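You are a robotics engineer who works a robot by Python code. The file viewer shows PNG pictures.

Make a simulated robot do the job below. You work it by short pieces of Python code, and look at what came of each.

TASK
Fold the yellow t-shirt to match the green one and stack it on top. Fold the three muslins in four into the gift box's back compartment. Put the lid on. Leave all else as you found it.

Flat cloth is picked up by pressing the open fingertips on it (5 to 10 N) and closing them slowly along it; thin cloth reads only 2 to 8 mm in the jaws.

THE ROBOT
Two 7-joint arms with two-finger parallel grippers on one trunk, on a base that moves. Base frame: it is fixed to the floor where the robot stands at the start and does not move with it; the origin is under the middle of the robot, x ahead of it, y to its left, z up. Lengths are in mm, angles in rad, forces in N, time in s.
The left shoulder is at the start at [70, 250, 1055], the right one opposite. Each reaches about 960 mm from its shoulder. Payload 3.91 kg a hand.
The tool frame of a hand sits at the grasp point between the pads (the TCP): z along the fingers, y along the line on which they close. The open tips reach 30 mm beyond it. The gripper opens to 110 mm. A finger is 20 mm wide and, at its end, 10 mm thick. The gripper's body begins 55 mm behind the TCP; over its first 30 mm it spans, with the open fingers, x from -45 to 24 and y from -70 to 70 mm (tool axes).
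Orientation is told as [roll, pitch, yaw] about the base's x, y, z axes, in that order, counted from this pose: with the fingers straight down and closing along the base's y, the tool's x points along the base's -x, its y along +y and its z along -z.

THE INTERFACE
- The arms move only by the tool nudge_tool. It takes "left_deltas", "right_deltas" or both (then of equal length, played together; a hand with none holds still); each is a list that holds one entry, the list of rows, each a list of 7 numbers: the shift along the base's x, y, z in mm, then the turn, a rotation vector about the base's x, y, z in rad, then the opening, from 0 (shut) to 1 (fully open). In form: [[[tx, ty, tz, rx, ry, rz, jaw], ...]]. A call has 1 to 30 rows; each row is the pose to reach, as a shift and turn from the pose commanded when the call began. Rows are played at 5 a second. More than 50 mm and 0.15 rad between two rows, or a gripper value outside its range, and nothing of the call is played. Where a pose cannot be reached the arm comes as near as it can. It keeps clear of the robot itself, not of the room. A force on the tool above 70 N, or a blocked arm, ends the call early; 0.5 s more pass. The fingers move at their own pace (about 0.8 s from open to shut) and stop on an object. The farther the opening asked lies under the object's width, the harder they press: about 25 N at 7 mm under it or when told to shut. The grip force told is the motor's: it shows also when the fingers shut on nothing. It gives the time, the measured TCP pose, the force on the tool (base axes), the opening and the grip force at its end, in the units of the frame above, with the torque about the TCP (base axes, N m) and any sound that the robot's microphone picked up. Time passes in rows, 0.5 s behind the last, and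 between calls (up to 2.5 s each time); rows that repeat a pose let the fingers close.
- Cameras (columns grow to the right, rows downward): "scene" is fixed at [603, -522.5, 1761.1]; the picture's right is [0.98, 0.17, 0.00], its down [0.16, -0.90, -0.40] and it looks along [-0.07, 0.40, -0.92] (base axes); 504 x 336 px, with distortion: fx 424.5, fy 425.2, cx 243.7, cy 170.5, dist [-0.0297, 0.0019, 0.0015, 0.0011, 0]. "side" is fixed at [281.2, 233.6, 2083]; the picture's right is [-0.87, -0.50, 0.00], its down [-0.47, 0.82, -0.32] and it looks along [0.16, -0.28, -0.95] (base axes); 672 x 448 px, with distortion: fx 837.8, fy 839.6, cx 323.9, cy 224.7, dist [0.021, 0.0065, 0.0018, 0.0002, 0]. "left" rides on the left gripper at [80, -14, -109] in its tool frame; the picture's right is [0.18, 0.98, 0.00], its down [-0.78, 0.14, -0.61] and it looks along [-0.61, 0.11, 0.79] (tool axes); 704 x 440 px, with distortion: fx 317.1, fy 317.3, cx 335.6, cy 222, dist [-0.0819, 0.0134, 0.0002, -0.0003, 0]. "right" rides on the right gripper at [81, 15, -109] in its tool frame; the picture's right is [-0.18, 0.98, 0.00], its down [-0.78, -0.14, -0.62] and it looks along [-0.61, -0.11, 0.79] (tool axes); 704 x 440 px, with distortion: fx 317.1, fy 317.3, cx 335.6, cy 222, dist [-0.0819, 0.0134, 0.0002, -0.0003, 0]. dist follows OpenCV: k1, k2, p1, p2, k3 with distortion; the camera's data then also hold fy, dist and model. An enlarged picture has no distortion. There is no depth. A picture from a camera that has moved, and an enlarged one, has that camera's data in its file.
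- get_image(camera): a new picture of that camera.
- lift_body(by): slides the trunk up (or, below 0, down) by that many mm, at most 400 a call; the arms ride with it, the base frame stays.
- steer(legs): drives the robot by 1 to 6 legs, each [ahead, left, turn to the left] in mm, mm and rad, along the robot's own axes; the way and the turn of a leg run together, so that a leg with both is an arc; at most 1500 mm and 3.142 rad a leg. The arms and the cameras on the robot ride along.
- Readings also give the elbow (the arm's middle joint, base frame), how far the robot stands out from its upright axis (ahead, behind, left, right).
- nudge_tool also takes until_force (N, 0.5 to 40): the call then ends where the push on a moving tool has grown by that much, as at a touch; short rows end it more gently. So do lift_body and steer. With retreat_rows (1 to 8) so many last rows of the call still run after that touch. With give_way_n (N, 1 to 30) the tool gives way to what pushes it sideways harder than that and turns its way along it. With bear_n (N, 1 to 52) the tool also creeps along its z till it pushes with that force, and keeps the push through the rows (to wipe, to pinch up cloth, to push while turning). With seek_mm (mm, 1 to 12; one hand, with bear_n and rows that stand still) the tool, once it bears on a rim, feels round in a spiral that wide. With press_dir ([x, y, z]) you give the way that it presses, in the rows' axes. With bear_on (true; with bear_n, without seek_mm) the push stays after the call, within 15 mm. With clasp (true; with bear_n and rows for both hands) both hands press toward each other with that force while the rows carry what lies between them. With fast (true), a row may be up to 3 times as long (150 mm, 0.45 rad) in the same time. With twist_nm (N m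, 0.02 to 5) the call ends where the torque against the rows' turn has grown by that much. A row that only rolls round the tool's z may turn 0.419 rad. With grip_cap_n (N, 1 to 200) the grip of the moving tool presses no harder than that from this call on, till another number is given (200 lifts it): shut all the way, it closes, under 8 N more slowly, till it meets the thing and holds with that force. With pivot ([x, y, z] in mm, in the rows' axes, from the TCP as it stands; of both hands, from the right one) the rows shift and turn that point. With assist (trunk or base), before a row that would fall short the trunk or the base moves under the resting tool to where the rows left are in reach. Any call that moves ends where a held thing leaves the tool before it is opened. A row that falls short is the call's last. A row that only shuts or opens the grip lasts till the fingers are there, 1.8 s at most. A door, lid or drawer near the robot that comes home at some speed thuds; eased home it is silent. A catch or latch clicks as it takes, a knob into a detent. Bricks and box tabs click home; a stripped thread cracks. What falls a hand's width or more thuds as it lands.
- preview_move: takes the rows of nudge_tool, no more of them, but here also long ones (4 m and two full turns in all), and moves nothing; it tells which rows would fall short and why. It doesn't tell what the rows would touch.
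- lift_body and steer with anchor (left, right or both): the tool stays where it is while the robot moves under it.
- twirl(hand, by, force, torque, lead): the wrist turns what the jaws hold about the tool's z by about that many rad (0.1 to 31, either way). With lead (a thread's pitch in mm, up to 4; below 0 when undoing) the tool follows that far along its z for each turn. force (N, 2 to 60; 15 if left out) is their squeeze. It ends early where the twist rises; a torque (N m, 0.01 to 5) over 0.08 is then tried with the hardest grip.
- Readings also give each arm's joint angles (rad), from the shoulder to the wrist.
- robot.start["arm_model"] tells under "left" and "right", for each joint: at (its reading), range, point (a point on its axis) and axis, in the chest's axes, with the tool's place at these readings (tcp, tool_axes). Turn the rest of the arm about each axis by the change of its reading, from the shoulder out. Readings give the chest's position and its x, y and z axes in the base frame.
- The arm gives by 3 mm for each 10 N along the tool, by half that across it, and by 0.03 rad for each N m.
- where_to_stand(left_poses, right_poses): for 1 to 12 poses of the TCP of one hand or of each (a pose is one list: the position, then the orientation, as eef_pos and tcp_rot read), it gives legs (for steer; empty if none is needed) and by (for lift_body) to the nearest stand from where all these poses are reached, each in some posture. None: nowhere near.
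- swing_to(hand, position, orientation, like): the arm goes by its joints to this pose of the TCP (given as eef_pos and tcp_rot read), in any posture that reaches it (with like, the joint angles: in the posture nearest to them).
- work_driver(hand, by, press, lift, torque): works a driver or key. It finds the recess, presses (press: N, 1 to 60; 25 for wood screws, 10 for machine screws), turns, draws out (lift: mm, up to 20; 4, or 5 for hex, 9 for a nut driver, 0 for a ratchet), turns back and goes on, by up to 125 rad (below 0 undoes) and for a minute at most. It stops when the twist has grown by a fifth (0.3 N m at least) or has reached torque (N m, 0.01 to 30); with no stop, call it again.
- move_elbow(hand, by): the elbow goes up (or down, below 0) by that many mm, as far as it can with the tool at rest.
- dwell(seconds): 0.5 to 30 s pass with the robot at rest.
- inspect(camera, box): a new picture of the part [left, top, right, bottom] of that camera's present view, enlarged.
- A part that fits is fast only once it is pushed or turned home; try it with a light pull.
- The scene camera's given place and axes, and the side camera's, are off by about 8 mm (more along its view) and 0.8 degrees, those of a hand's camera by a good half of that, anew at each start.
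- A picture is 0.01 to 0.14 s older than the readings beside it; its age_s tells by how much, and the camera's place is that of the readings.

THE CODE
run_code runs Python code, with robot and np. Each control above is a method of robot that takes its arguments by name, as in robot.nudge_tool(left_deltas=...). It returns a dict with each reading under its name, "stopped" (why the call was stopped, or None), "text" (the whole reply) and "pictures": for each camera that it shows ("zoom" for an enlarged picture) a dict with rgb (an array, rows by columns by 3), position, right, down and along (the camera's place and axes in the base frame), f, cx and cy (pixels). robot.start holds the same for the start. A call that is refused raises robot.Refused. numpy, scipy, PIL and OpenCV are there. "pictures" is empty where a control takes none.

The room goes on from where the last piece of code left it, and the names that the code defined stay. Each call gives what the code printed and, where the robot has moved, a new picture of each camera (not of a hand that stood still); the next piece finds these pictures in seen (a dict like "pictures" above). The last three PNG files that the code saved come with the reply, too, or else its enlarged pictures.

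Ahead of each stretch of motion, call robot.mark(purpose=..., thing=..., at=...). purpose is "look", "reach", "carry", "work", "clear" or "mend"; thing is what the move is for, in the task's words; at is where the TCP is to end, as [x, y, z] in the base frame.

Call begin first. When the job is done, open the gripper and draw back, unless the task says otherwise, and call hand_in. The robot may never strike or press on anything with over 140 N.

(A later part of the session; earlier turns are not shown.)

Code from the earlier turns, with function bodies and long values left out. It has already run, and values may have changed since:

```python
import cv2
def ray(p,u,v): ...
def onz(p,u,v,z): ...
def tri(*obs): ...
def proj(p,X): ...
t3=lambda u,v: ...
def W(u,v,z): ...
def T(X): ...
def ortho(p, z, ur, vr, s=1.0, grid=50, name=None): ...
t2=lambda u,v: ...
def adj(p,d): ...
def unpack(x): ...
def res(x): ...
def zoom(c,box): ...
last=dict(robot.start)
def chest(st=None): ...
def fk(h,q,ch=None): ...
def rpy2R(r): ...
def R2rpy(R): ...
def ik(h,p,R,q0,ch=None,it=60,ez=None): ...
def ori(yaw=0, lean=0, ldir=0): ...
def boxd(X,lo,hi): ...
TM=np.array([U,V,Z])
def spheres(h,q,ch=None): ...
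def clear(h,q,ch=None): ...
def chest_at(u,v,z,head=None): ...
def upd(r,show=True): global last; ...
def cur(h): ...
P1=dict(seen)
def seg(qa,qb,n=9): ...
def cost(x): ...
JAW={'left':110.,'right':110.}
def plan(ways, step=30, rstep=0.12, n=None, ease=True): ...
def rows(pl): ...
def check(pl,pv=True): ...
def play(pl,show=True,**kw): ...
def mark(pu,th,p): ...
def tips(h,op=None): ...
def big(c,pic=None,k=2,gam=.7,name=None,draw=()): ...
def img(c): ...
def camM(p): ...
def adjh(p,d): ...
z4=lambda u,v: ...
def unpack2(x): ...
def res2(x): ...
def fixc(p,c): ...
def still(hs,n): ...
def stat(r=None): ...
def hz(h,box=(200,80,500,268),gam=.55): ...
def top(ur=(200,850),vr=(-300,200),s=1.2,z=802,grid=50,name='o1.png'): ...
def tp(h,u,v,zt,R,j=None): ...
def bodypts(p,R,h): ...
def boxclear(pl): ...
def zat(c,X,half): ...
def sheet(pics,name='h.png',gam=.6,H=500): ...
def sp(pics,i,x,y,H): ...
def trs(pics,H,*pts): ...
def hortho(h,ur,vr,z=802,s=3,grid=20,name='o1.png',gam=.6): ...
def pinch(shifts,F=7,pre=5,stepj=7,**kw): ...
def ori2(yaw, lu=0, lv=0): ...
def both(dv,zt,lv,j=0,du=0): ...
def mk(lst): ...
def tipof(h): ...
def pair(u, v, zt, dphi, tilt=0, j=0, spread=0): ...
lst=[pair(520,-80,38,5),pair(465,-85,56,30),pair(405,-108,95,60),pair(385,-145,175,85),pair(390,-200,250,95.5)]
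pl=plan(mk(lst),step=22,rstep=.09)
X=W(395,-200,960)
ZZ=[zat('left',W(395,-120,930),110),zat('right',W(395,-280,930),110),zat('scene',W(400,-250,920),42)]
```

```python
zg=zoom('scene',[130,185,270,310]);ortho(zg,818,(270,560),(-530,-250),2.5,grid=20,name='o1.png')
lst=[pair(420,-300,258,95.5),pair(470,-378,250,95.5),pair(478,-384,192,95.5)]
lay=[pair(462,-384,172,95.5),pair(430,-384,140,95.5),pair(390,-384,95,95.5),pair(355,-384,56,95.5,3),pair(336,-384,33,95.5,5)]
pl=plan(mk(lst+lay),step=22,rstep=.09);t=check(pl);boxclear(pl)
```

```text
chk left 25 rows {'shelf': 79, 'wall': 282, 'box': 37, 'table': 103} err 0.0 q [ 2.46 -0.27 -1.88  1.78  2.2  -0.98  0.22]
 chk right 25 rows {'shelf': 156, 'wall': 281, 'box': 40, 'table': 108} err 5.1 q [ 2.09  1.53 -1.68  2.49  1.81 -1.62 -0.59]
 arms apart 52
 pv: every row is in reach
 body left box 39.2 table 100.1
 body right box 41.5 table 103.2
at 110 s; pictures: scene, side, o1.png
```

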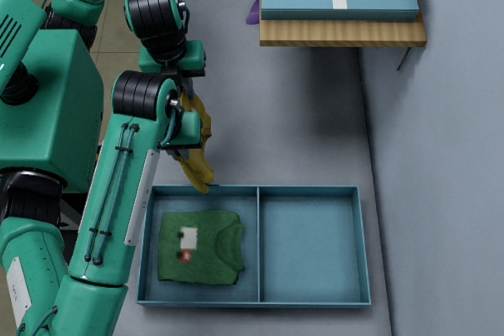

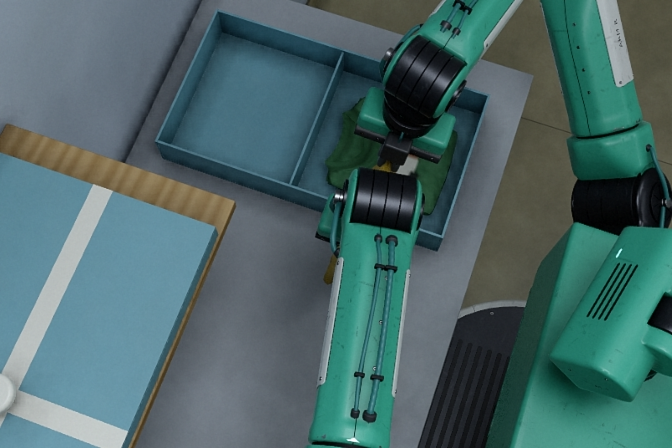

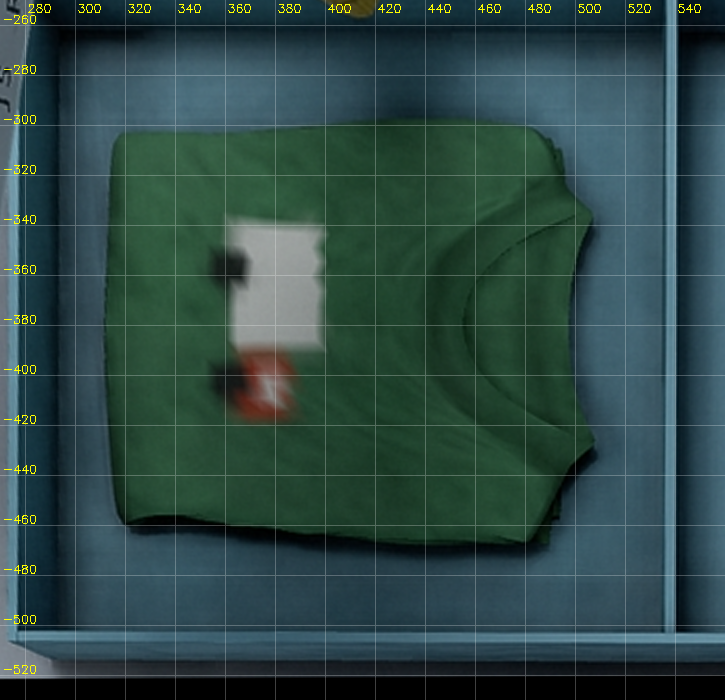

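```python
lst=[pair(420,-300,258,95.5),pair(470,-378,248,95.5),pair(478,-383,192,95.5)]
lay=[pair(463,-383,172,95.5),pair(432,-383,140,95.5),pair(392,-383,95,95.5),pair(357,-383,56,95.5,2),pair(338,-383,34,95.5,3)]
mark('carry','yellow t-shirt',lay[-1][0][0])
r=play(plan(mk(lst),step=20,rstep=.09),show=False)
r=play(plan(mk(lay),step=16,rstep=.09))
sheet([zat('left',W(400,-330,825),300),zat('right',W(400,-430,825),300)],H=500)
top((270,560),(-530,-250),2.5,z=835,grid=20)
```

```text
L uvz [ 332.6 -316.5  863.5] z [ 0.16 -0.05 -0.99] x [-0.    1.   -0.05] F [ 0.1 -0.2  1.3] op 7.2 g 20.8 
   q [ 2.44 -0.26 -1.88  1.78  2.23 -0.99  0.18] elb [ 308.   18. 1234.] [151, 431, 42, 109]
R uvz [ 333.2 -450.   867.1] z [ 0.15  0.09 -0.99] x [ 0.01 -1.   -0.09] F [0.7 0.2 2.2] op 6.8 g 22.2 
   q [ 2.06  1.51 -1.64  2.48  1.84 -1.64 -0.58] elb [  97. -759.  966.] [387, 429, 45, 113]
chest [ -10. -113.  946.] t 117.5
at 119 s; pictures: scene, right, left, side, h.png, o1.png
```

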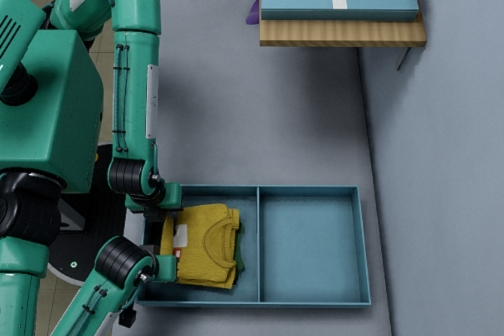

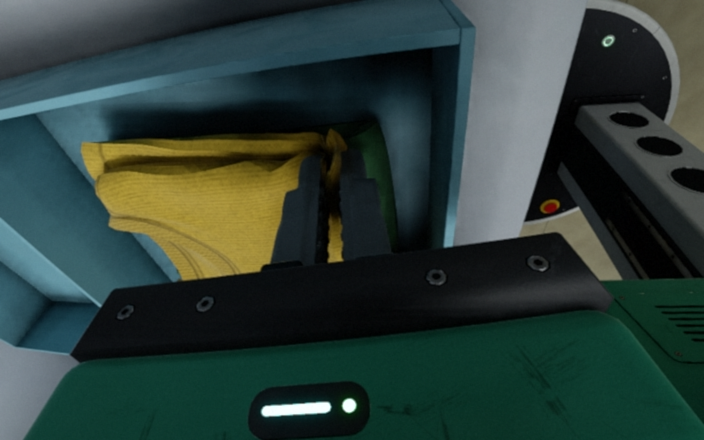

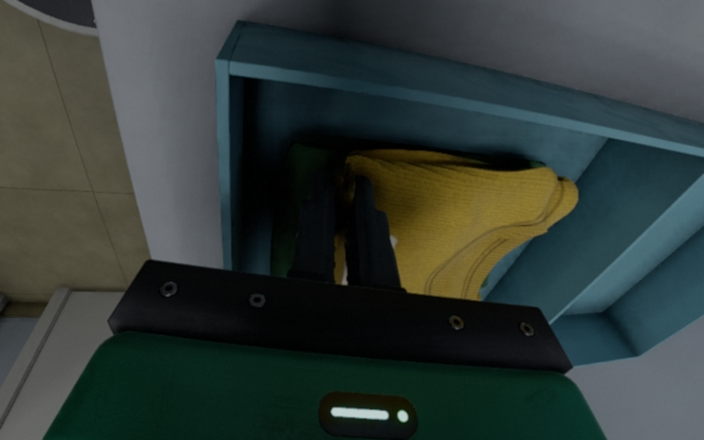

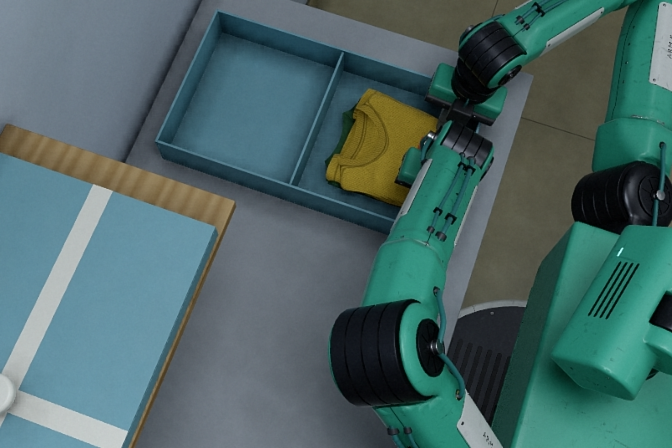

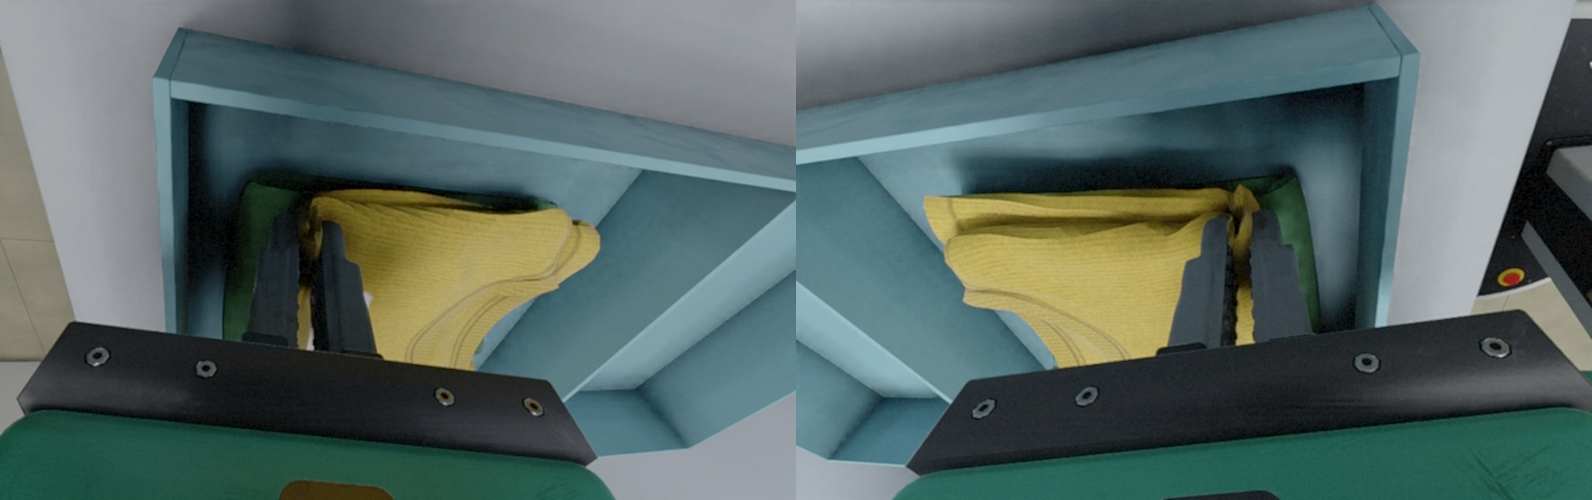

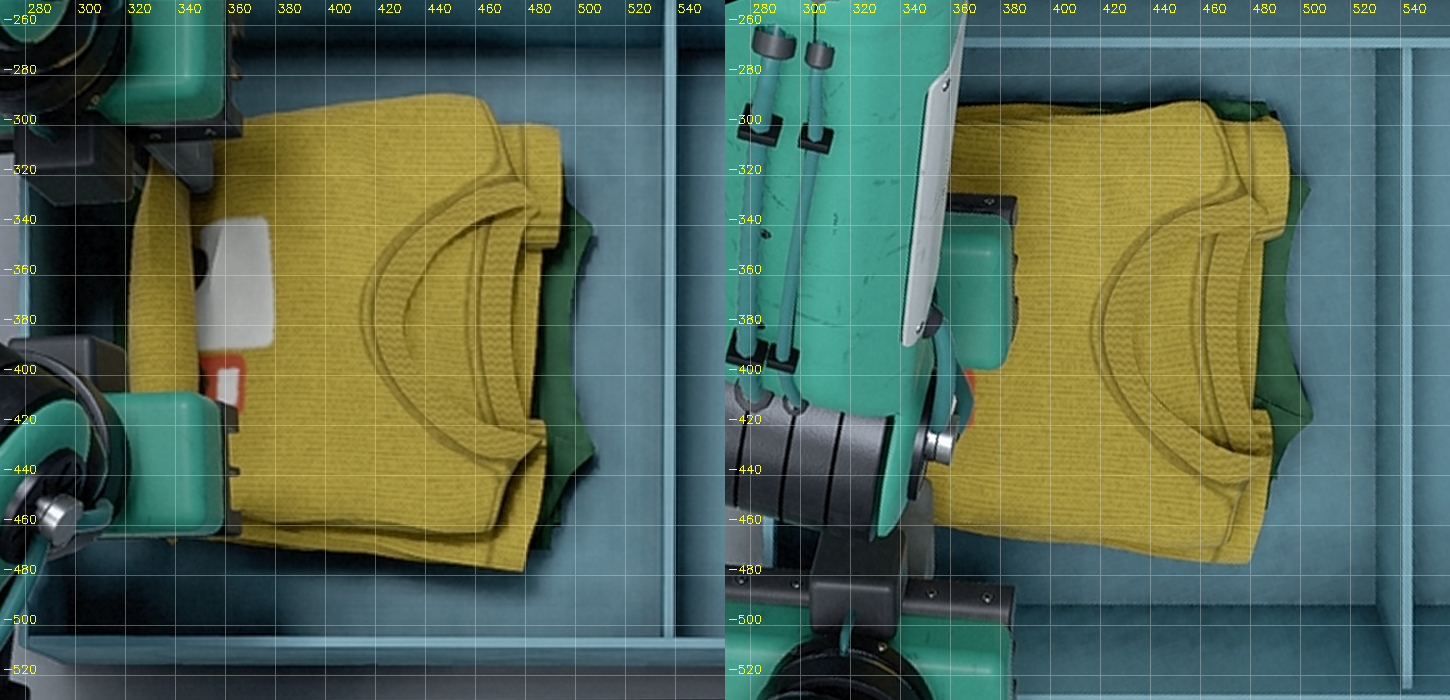

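```python
mark('clear','yellow t-shirt',W(345,-300,960))
r=play(plan(mk([pair(339,-383,38,95.5,1,20),pair(340,-383,46,95.5,0,32)]),n=4,ease=False),show=False)
r=play(plan(mk([pair(342,-383,75,95.5,0,34),pair(345,-383,110,95.5,0,34,50)]),step=22))
top((270,560),(-530,-250),2.5,z=838,grid=20)
sheet([zat('left',W(400,-330,825),300),zat('right',W(400,-430,825),300)],H=500)
```

```text
L uvz [ 342.1 -291.2  939.2] z [ 0.11 -0.05 -0.99] x [-0.    1.   -0.05] F [0.5 0.3 0. ] op 32.3 g 0.1 
   q [ 2.46 -0.12 -1.79  1.75  2.32 -1.15  0.07] elb [ 312.   71. 1249.] [148, 418, 117, 147]
R uvz [ 342.6 -475.4  942.9] z [ 0.1   0.09 -0.99] x [ 0.01 -1.   -0.09] F [ 0.2  0.1 -0.2] op 35.0 g 0.1 
   q [ 2.15  1.45 -1.53  2.31  2.03 -1.83 -0.63] elb [ 111. -756.  983.] [380, 416, 122, 142]
chest [ -10. -113.  946.] t 121.0
at 121 s; pictures: scene, right, left, side, o1.png, h.png
```

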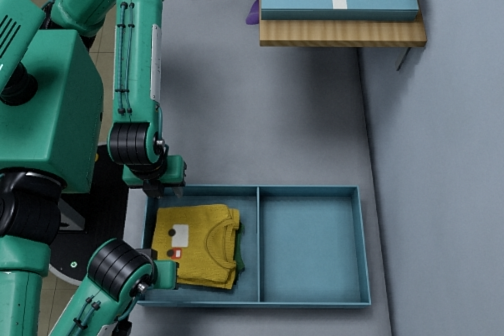

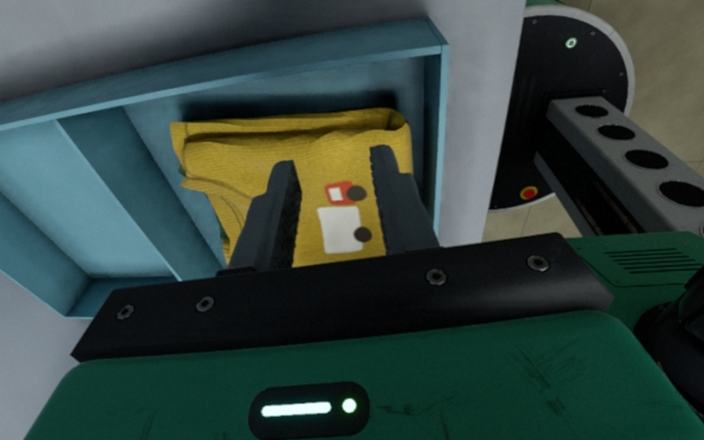

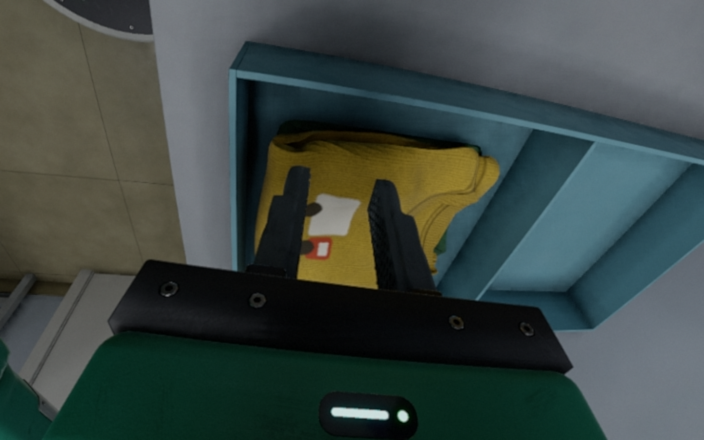

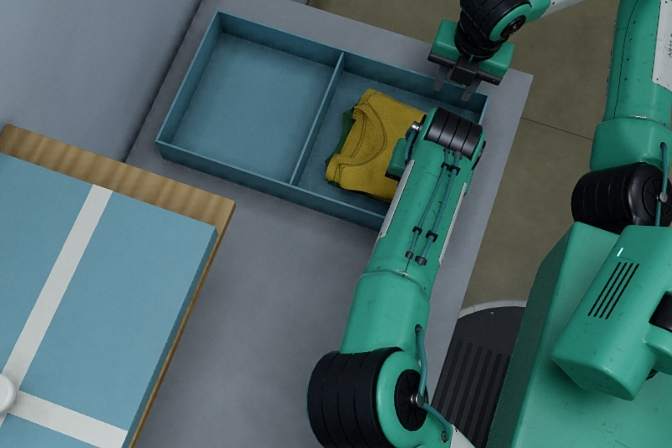

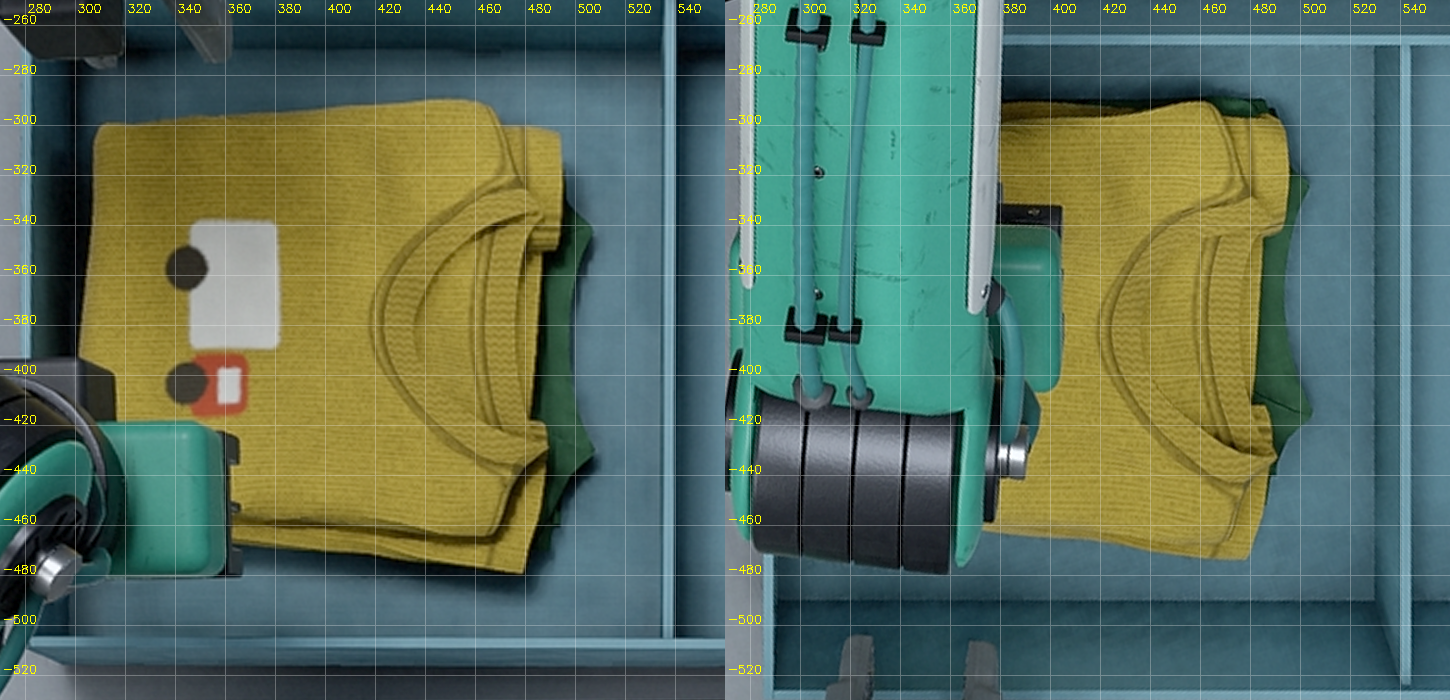

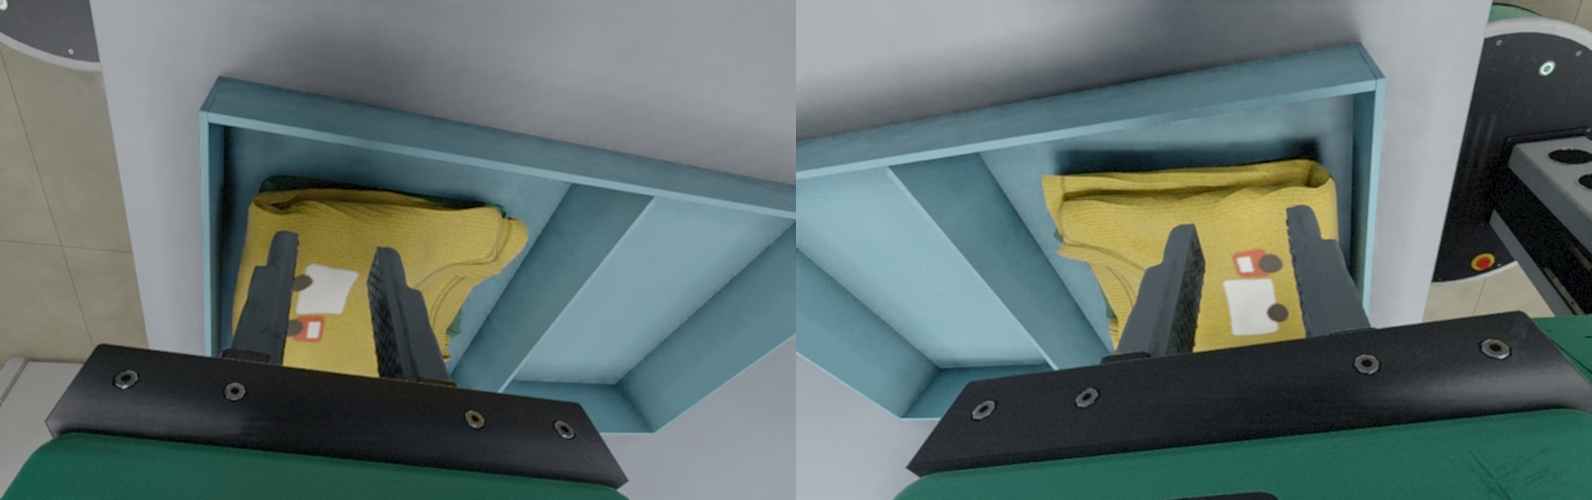

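```python
wl=[(W(350,-100,985),ori(-70),40),(W(360,200,1000),ori(-25),50),(W(370,360,985),ori(0),50)]
wr=[(W(355,-440,985),ori(88),40),(W(380,-370,1000),ori(80),50),(W(400,-330,1000),ori(70),60)]
pl=plan({'left':wl,'right':wr},step=42,rstep=.14);t=check(pl)
if 'every' in t:
    mark('reach','pink muslin',wl[-1][0]);r=play(pl)
    PM=img('left');big('left',PM)
    hortho('left',(220,820),(150,700),z=812,s=1.6,grid=50);
```

```text
chk left 18 rows {'shelf': 106, 'wall': 388, 'box': 122, 'table': 147} err 10.2 q [ 2.95  1.44 -2.38  2.01  1.97 -1.99  0.6 ]
 chk right 18 rows {'shelf': 207, 'wall': 341, 'box': 125, 'table': 141} err 0.0 q [ 2.2   0.9  -1.58  2.08  2.15 -1.79  0.02]
 arms apart 115
 pv: every row is in reach
L uvz [371.3 360.6 984.3] z [ 0.  0. -1.] x [-1.  0. -0.] F [-0.   0.4 -0.3] op 48.3 g 0.1 
   q [ 2.96  1.43 -2.39  2.02  1.97 -2.01  0.61] elb [  86.  533. 1011.] [111, 403, 388, 147]
R uvz [ 399.9 -329.9  999.7] z [-0.  0. -1.] x [-0.34 -0.94 -0.  ] F [0.  0.2 0. ] op 60.0 g 0.1 
   q [ 2.25  0.91 -1.64  2.09  2.17 -1.76  0.  ] elb [ 260. -665. 1109.] [209, 346, 132, 146]
chest [ -10. -110.  946.] t 125.8
at 126 s; pictures: scene, right, left, side, left.png, o1.png
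```

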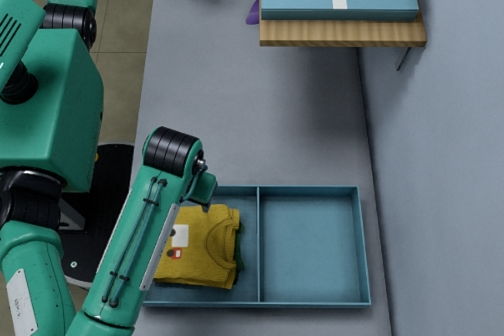

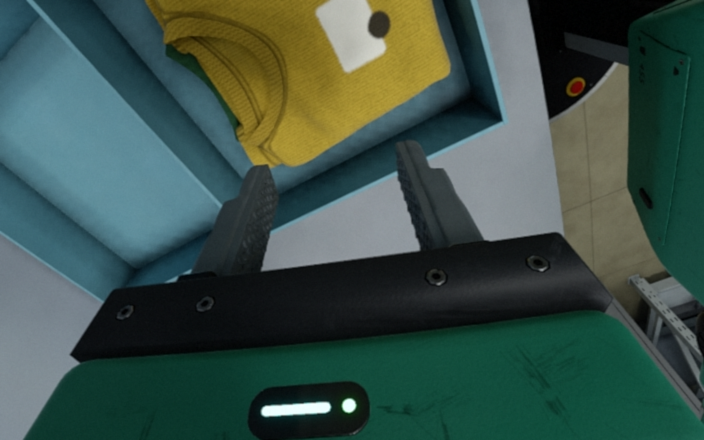

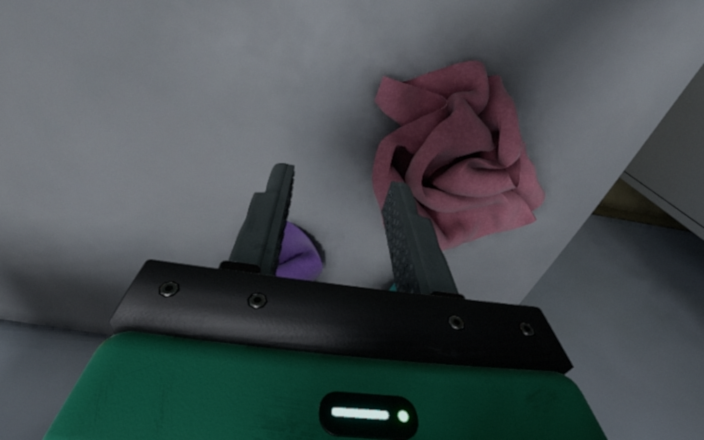

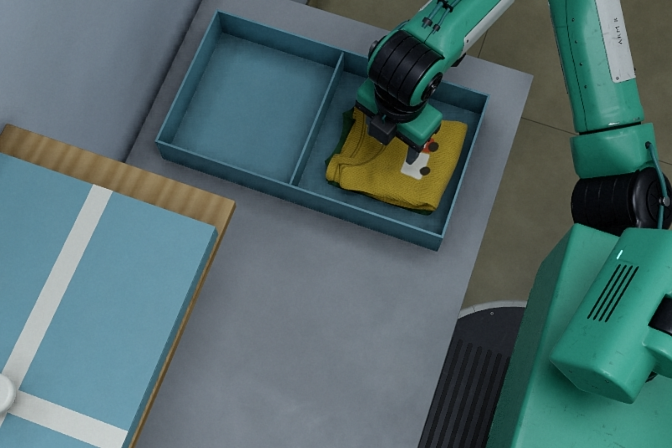

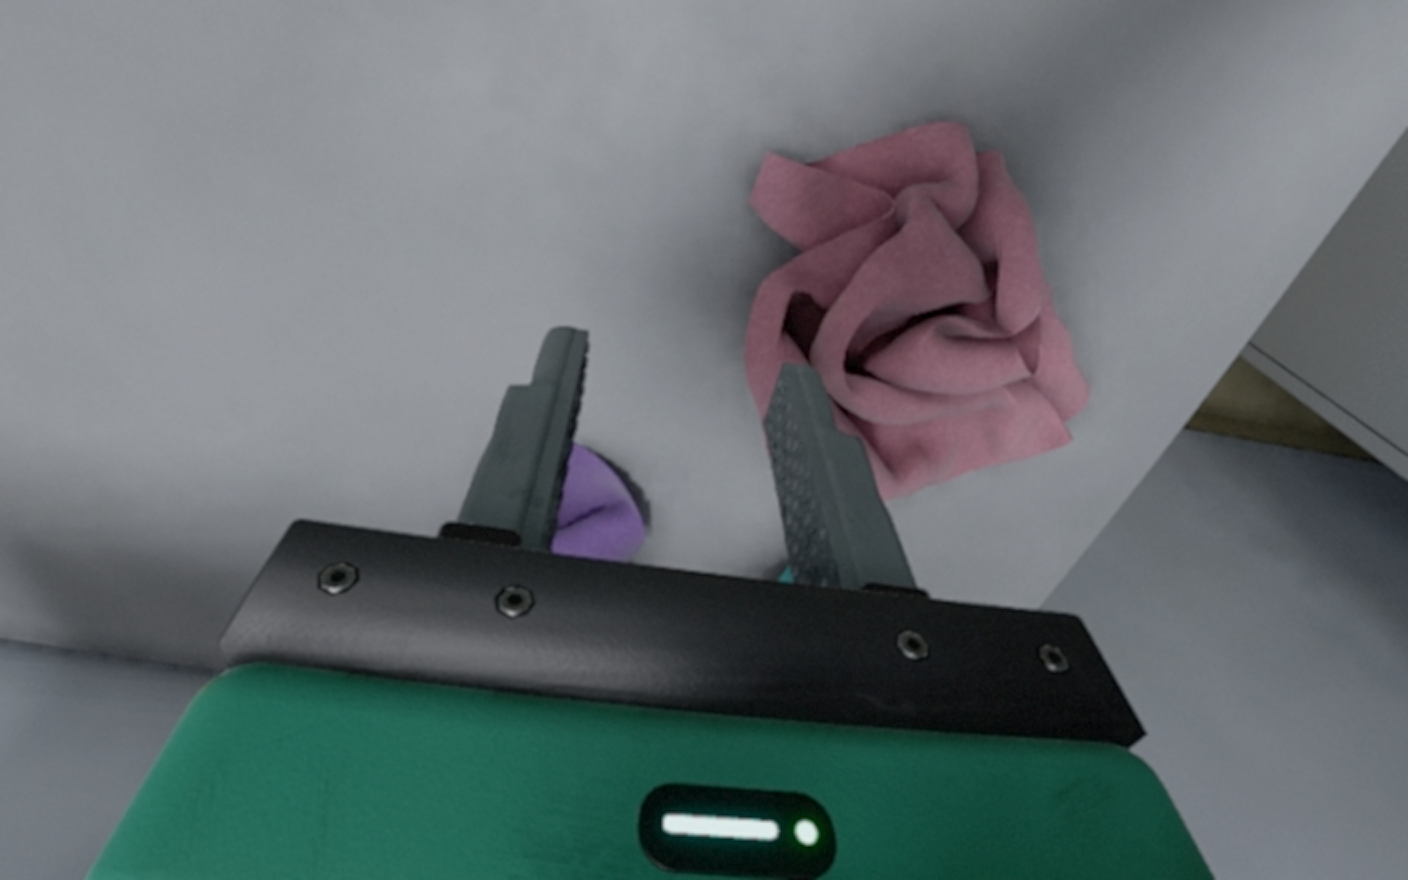

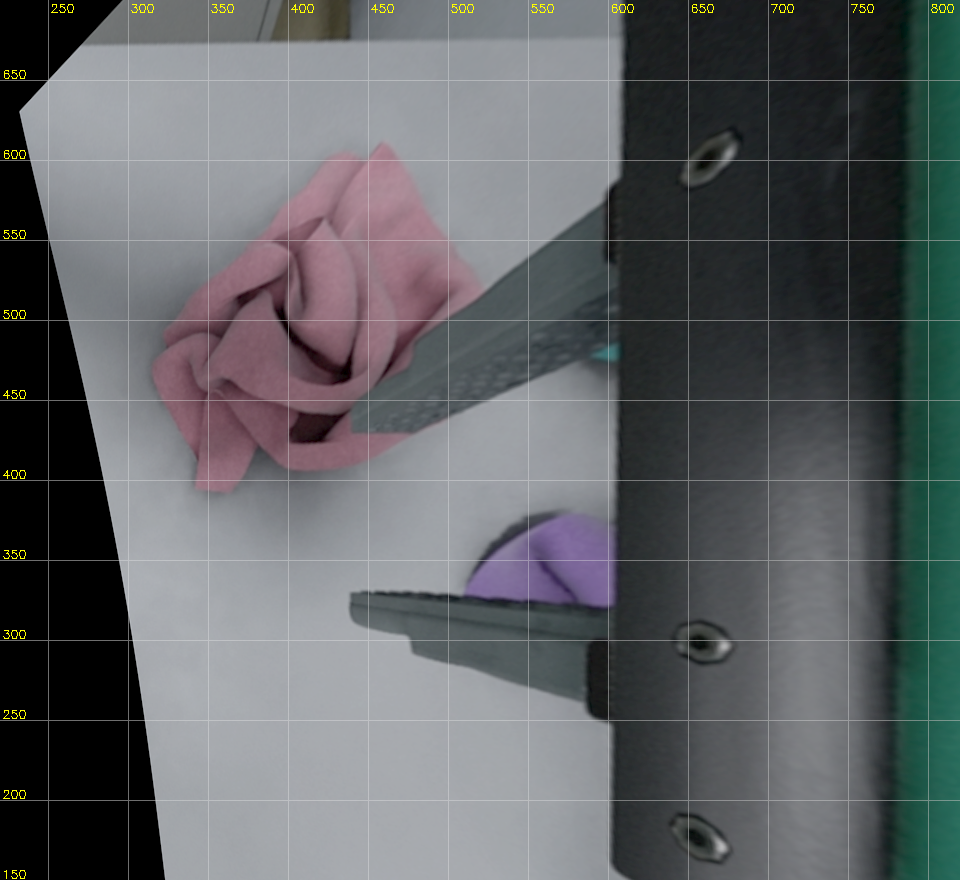

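```python
ZP=zoom('left',[330,45,590,265]);sheet([ZP],H=900,gam=.55)
print(ZP['rgb'].shape)
```

```text
(442, 704, 3)
at 126 s; pictures: h.png
```

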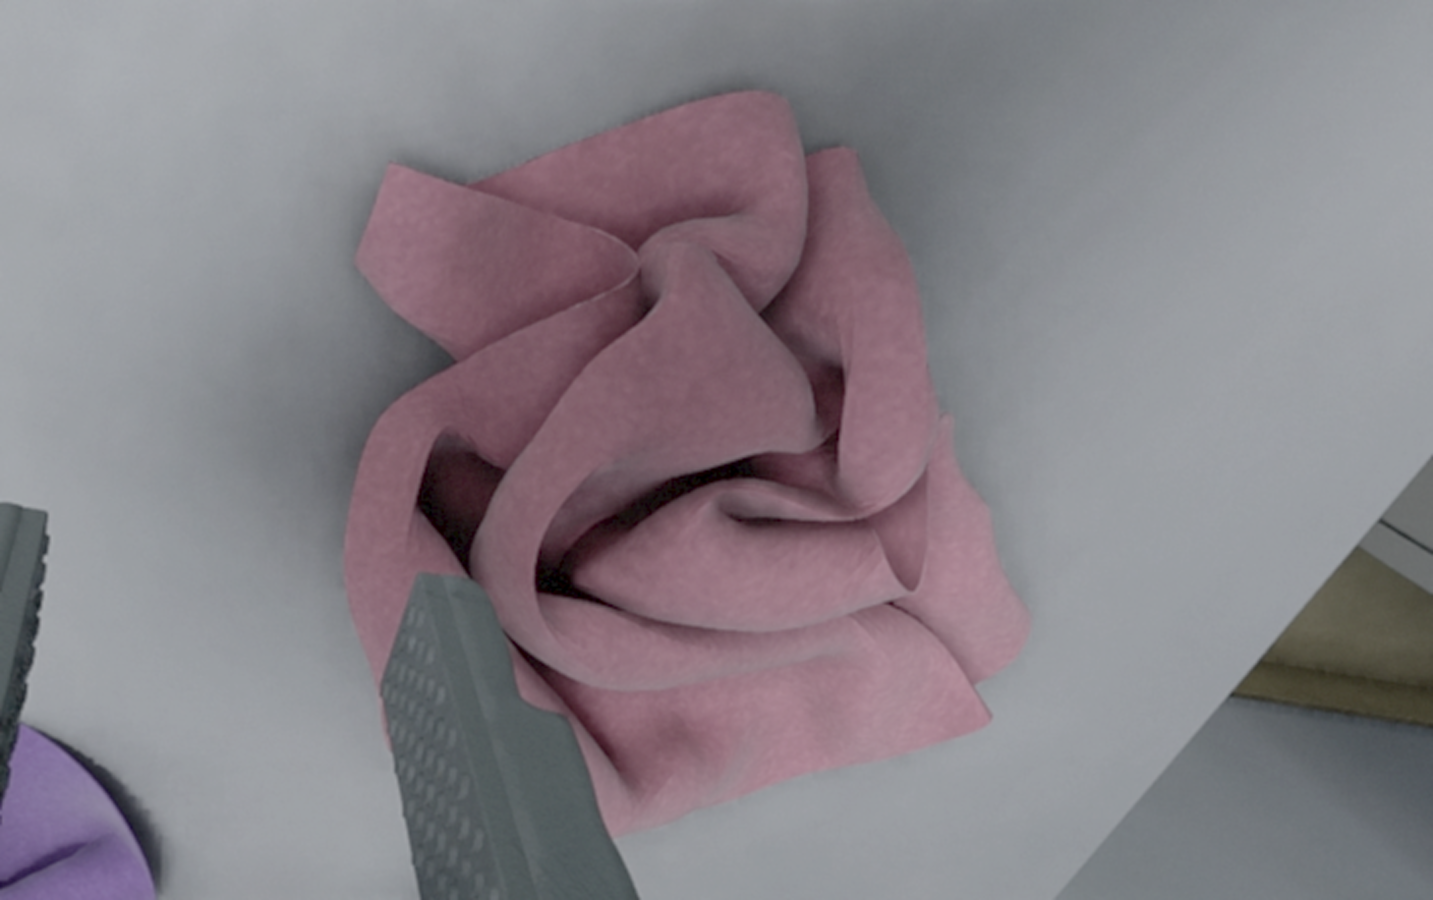

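```python
def crop(p,box,k=5):
    q=dict(p);x0,y0,x1,y1=box
    q['rgb']=cv2.resize(p['rgb'][y0:y1,x0:x1],None,fx=k,fy=k,interpolation=cv2.INTER_CUBIC)
    q['f']=p['f']*k;q['fy']=p.get('fy',p['f'])*k;q['cx']=(p['cx']-x0+.5)*k-.5;q['cy']=(p['cy']-y0+.5)*k-.5
    return q
ZZ=[zoom('left',[350,55,460,125]),crop(fixc(P1['left'],'left'),(620,30,704,130))]
sheet(ZZ,H=600,gam=.5)
```

```text
at 126 s; pictures: h.png
```

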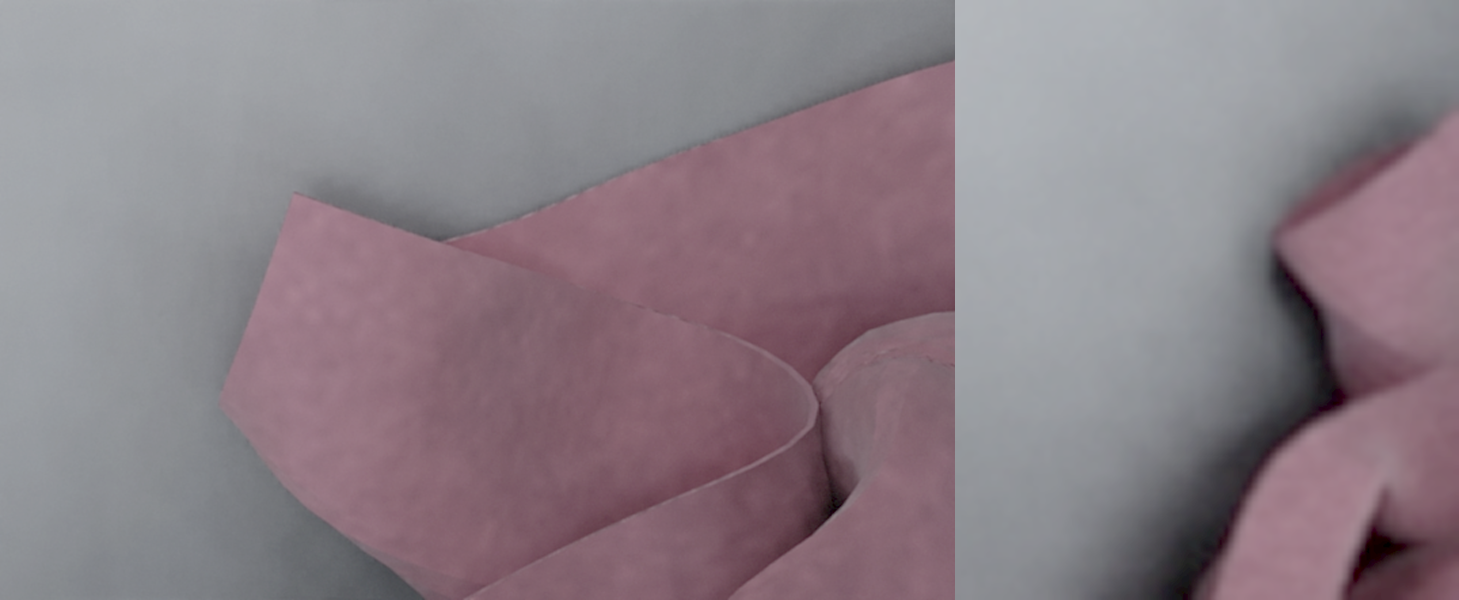

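```python
for a in[(295,193),(222,402)]:
    for b in[(1278,243),(1405,148),(1325,330)]: print(a,b,trs(ZZ,600,a,b))
def epi(pa,u,v,pb,zs=range(800,861,10)):
    return [(z,T(onz(pa,u,v,z))[:2].round(),proj(pb,onz(pa,u,v,z))[0].round()) for z in zs]
print(T(ZZ[0]['position']),T(ZZ[1]['position']))
```

```text
(295, 193) (1278, 243) (array([356.7, 402.6, 787. ]), [9.8, 9.8])
(295, 193) (1405, 148) (array([346.4, 397.7, 804. ]), [2.8, 2.8])
(295, 193) (1325, 330) (array([360.1, 400.3, 805.1]), [16.7, 16.7])
(222, 402) (1278, 243) (array([366.8, 395.3, 798.5]), [0.7, 0.7])
(222, 402) (1405, 148) (array([355.8, 389.6, 816.8]), [6.8, 6.8])
(222, 402) (1325, 330) (array([370. , 394.9, 812.9]), [6.4, 6.4])
[ 285.92  342.7  1092.62] [ 370.13   49.04 1121.35]
at 126 s; pictures: none, as the robot has not moved
```

```python
ZZ=[zoom('left',[455,165,570,237]),zoom('left',[430,55,545,127])]
sheet(ZZ,H=560,gam=.6)
```

```text
at 126 s; pictures: h.png
```

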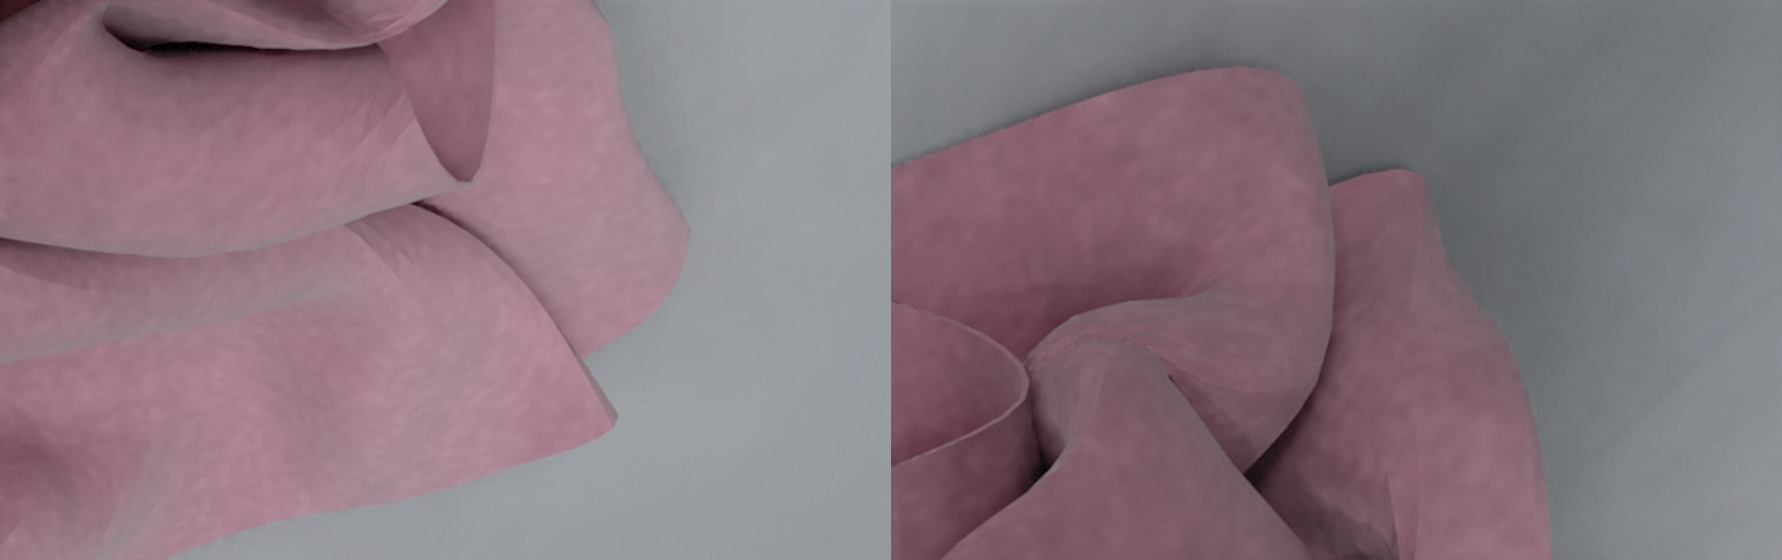

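```python
h='left';wl=[tp(h,356,402,60,ori(-28),38),tp(h,355,410,25,ori(-35),38),tp(h,355,410,8,ori(-35),38)]
pl=plan({'left':wl},step=25,rstep=.12);t=check(pl)
mark('reach','pink muslin',wl[-1][0]);r=play(pl)
sheet([zat('left',W(355,410,805),120)],H=600)
```

```text
chk left 8 rows {'shelf': 108, 'wall': 390, 'box': 388, 'table': 92} err 36.1 q [ 2.63  1.77 -2.26  2.12  1.61 -1.97 -0.18]
 arms apart 360
 pv: left hand would fall short: row 1, 2, 3, 4, 5, 6, 7, 8 (row 1: joint 1, 6 at its end (1 is at the shoulder); short by 11.0 mm and 0.052 rad; another posture of the arm reaches the last pose; with assist the robot looks for a place from which the rows are in reach)
  > left hand out of reach, approached as far as the arm can: row 1 (row 1: joint 1, 6 at its end (1 is at the shoulder); short by 11.0 mm and 0.052 rad)
L uvz [370.6 359.2 985.3] z [ 0.  0. -1.] x [-1.  0. -0.] F [ 0.2  0.2 -0.1] op 48.3 g 0.1 
   q [ 2.97  1.43 -2.39  2.02  1.97 -2.01  0.61] elb [  86.  533. 1011.] [112, 404, 388, 147]
R uvz [ 400.1 -329.9  999.8] z [-0.  0. -1.] x [-0.34 -0.94  0.  ] F [-0.   0.4  0. ] op 60.0 g 0.0 
   q [ 2.25  0.91 -1.64  2.09  2.17 -1.76  0.  ] elb [ 260. -665. 1109.] [209, 345, 132, 146]
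chest [ -10. -110.  946.] t 126.6
at 127 s; pictures: scene, side, h.png
```

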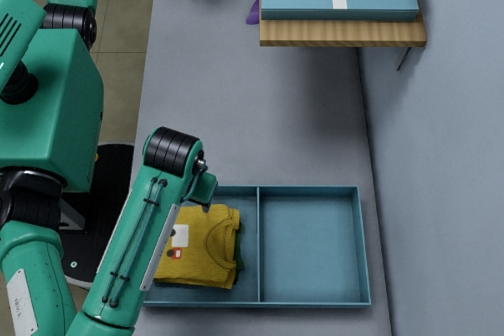

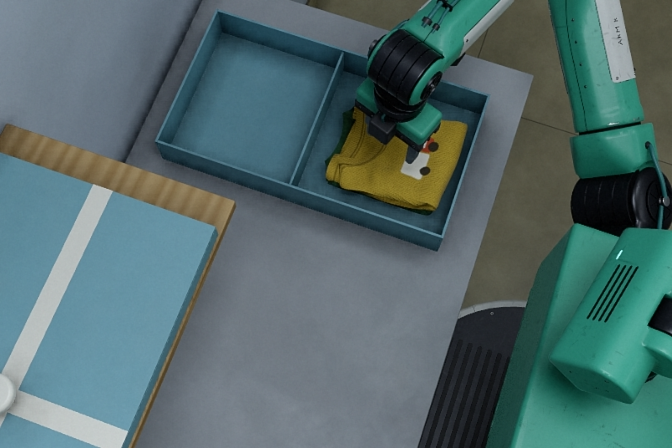

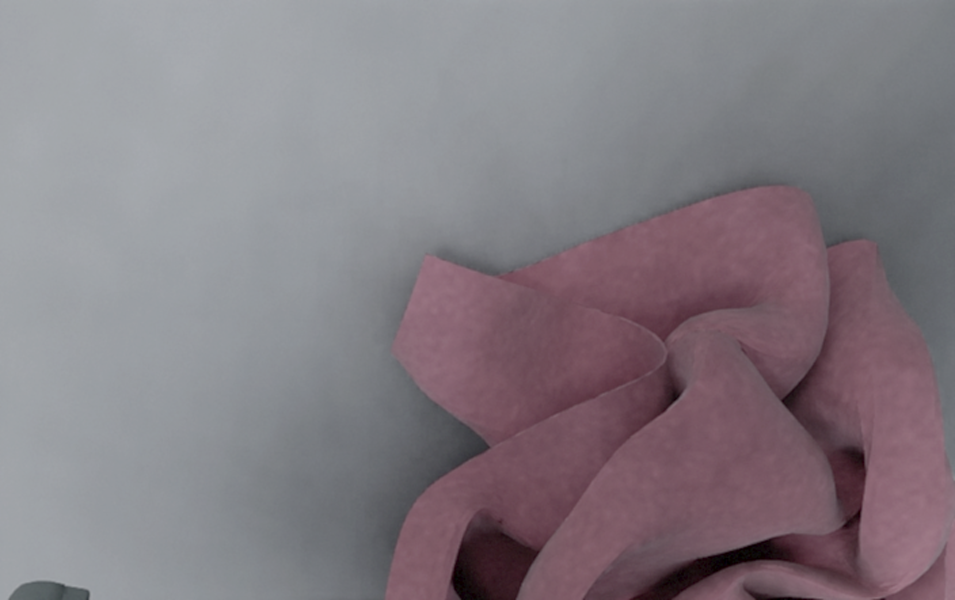

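```python
def jpath(h,qa,qb,n=7):
    for a in np.linspace(0,1,n):
        qq=np.array(qa)+(np.array(qb)-qa)*a;t,Rt,P,A=fk(h,qq);print('  ',T(t).round(),TM@Rt[:,2],T(P[3]).round(),list(clear(h,qq).values()))
p,R,_=tp('left',356,404,100,ori(-30))
q,e=ik('left',p,R,[1.7,1.6,-1.5,2.1,1.7,-1.7,0],ez=1030);print(q,e)
jpath('left',last['left_joint angles'],q)
q2,e=ik('left',*tp('left',355,410,0,ori(-35))[:2],q);print(q2,e)
```

```text
[ 0.64  1.81 -0.29  2.05  1.92 -1.8  -0.11] 1.1009562916390388e-05
   [367. 359. 987.] [ 0.01  0.01 -1.  ] [  85.  534. 1011.] [112, 404, 388, 147]
   [376. 354. 959.] [-0.   -0.08 -1.  ] [ 91. 537. 982.] [101, 391, 388, 147]
   [375. 360. 934.] [-0.   -0.15 -0.99] [ 80. 539. 958.] [106, 388, 388, 139]
   [366. 376. 918.] [ 0.   -0.17 -0.98] [ 56. 540. 950.] [120, 394, 388, 144]
   [356. 393. 912.] [ 0.01 -0.16 -0.99] [ 31. 539. 961.] [133, 403, 388, 147]
   [350. 405. 918.] [ 0.01 -0.09 -1.  ] [ 15. 535. 990.] [136, 406, 388, 147]
   [356. 404. 930.] [ 0.  0. -1.] [  19.  529. 1030.] [125, 395, 388, 147]
[ 0.72  1.85 -0.66  2.13  1.79 -1.53 -0.24] 0.020971935810142096
at 127 s; pictures: none, as the robot has not moved
```

```python
def ikq1(h,p,R,q0,q1):
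    best=None
    for ez in range(860,1150,10):
        q,e=ik(h,p,R,q0,ez=ez)
        if e<1 and (best is None or abs(q[0]-q1)<abs(best[0]-q1)): best=q
    return best
p,R,_=tp('left',356,402,58,ori(-30))
q=ikq1('left',p,R,[1.7,1.75,-1.5,2.1,1.7,-1.8,0],1.6);print(q)
jpath('left',last['left_joint angles'],q)
print(ik('left',*tp('left',355,410,0,ori(-35))[:2],q))
```

```text
[ 1.65  1.67 -1.26  2.1   1.77 -1.91 -0.06]
   [367. 359. 987.] [ 0.01  0.01 -1.  ] [  85.  534. 1011.] [112, 404, 388, 147]
   [374. 357. 966.] [ 0.   -0.02 -1.  ] [ 90. 536. 993.] [104, 395, 388, 147]
   [377. 360. 945.] [ 0.   -0.04 -1.  ] [ 89. 538. 975.] [102, 386, 388, 146]
   [376. 366. 926.] [ 0.   -0.05 -1.  ] [ 82. 539. 960.] [107, 383, 388, 140]
   [372. 376. 910.] [ 0.   -0.05 -1.  ] [ 69. 540. 950.] [116, 385, 388, 137]
   [365. 388. 897.] [ 0.   -0.03 -1.  ] [ 53. 540. 947.] [127, 389, 388, 140]
   [356. 402. 888.] [ 0.  0. -1.] [ 37. 540. 950.] [138, 395, 388, 142]
(array([ 1.58,  1.73, -1.36,  2.13,  1.69, -1.76, -0.2 ]), np.float64(1.2324698130975284e-05))
at 127 s; pictures: none, as the robot has not moved
```

```python
JAW['left']=50.
mark('reach','pink muslin',W(355,410,832))
r=upd(robot.swing_to(hand='left',position=p.tolist(),orientation=R2rpy(R).tolist(),like=q.tolist()))
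Za=zat('left',W(355,410,805),110)
def go(ways,pu=None,th=None,show=True,step=30,rstep=.12,n=None,ease=True,minclear=None,**kw):
    pl=plan(ways,step=step,rstep=rstep,n=n,ease=ease);t=check(pl)
    if 'every' not in t: print('NOT PLAYED');return None
    if pu: mark(pu,th,next(iter(pl.values()))[-1][0])
    return play(pl,show=show,**kw)
sheet([Za],H=600)
hortho('left',(300,460),(350,500),z=804,s=4);
```

```text
L uvz [356.6 401.9 888. ] z [-0.   -0.01 -1.  ] x [-0.87  0.5   0.  ] F [ 0.1  0.3 -0.1] op 48.3 g 0.0 
   q [ 1.62  1.68 -1.23  2.1   1.78 -1.91 -0.06] elb [ 34. 539. 952.] [141, 399, 388, 144]
R uvz [ 400.2 -329.8  999.9] z [-0.  0. -1.] x [-0.34 -0.94  0.  ] F [0.3 0.1 0.1] op 60.0 g 0.1 
   q [ 2.26  0.91 -1.65  2.09  2.17 -1.75 -0.01] elb [ 258. -665. 1111.] [209, 346, 133, 146]
chest [ -10. -110.  946.] t 130.4
at 130 s; pictures: scene, left, side, h.png, o1.png
```

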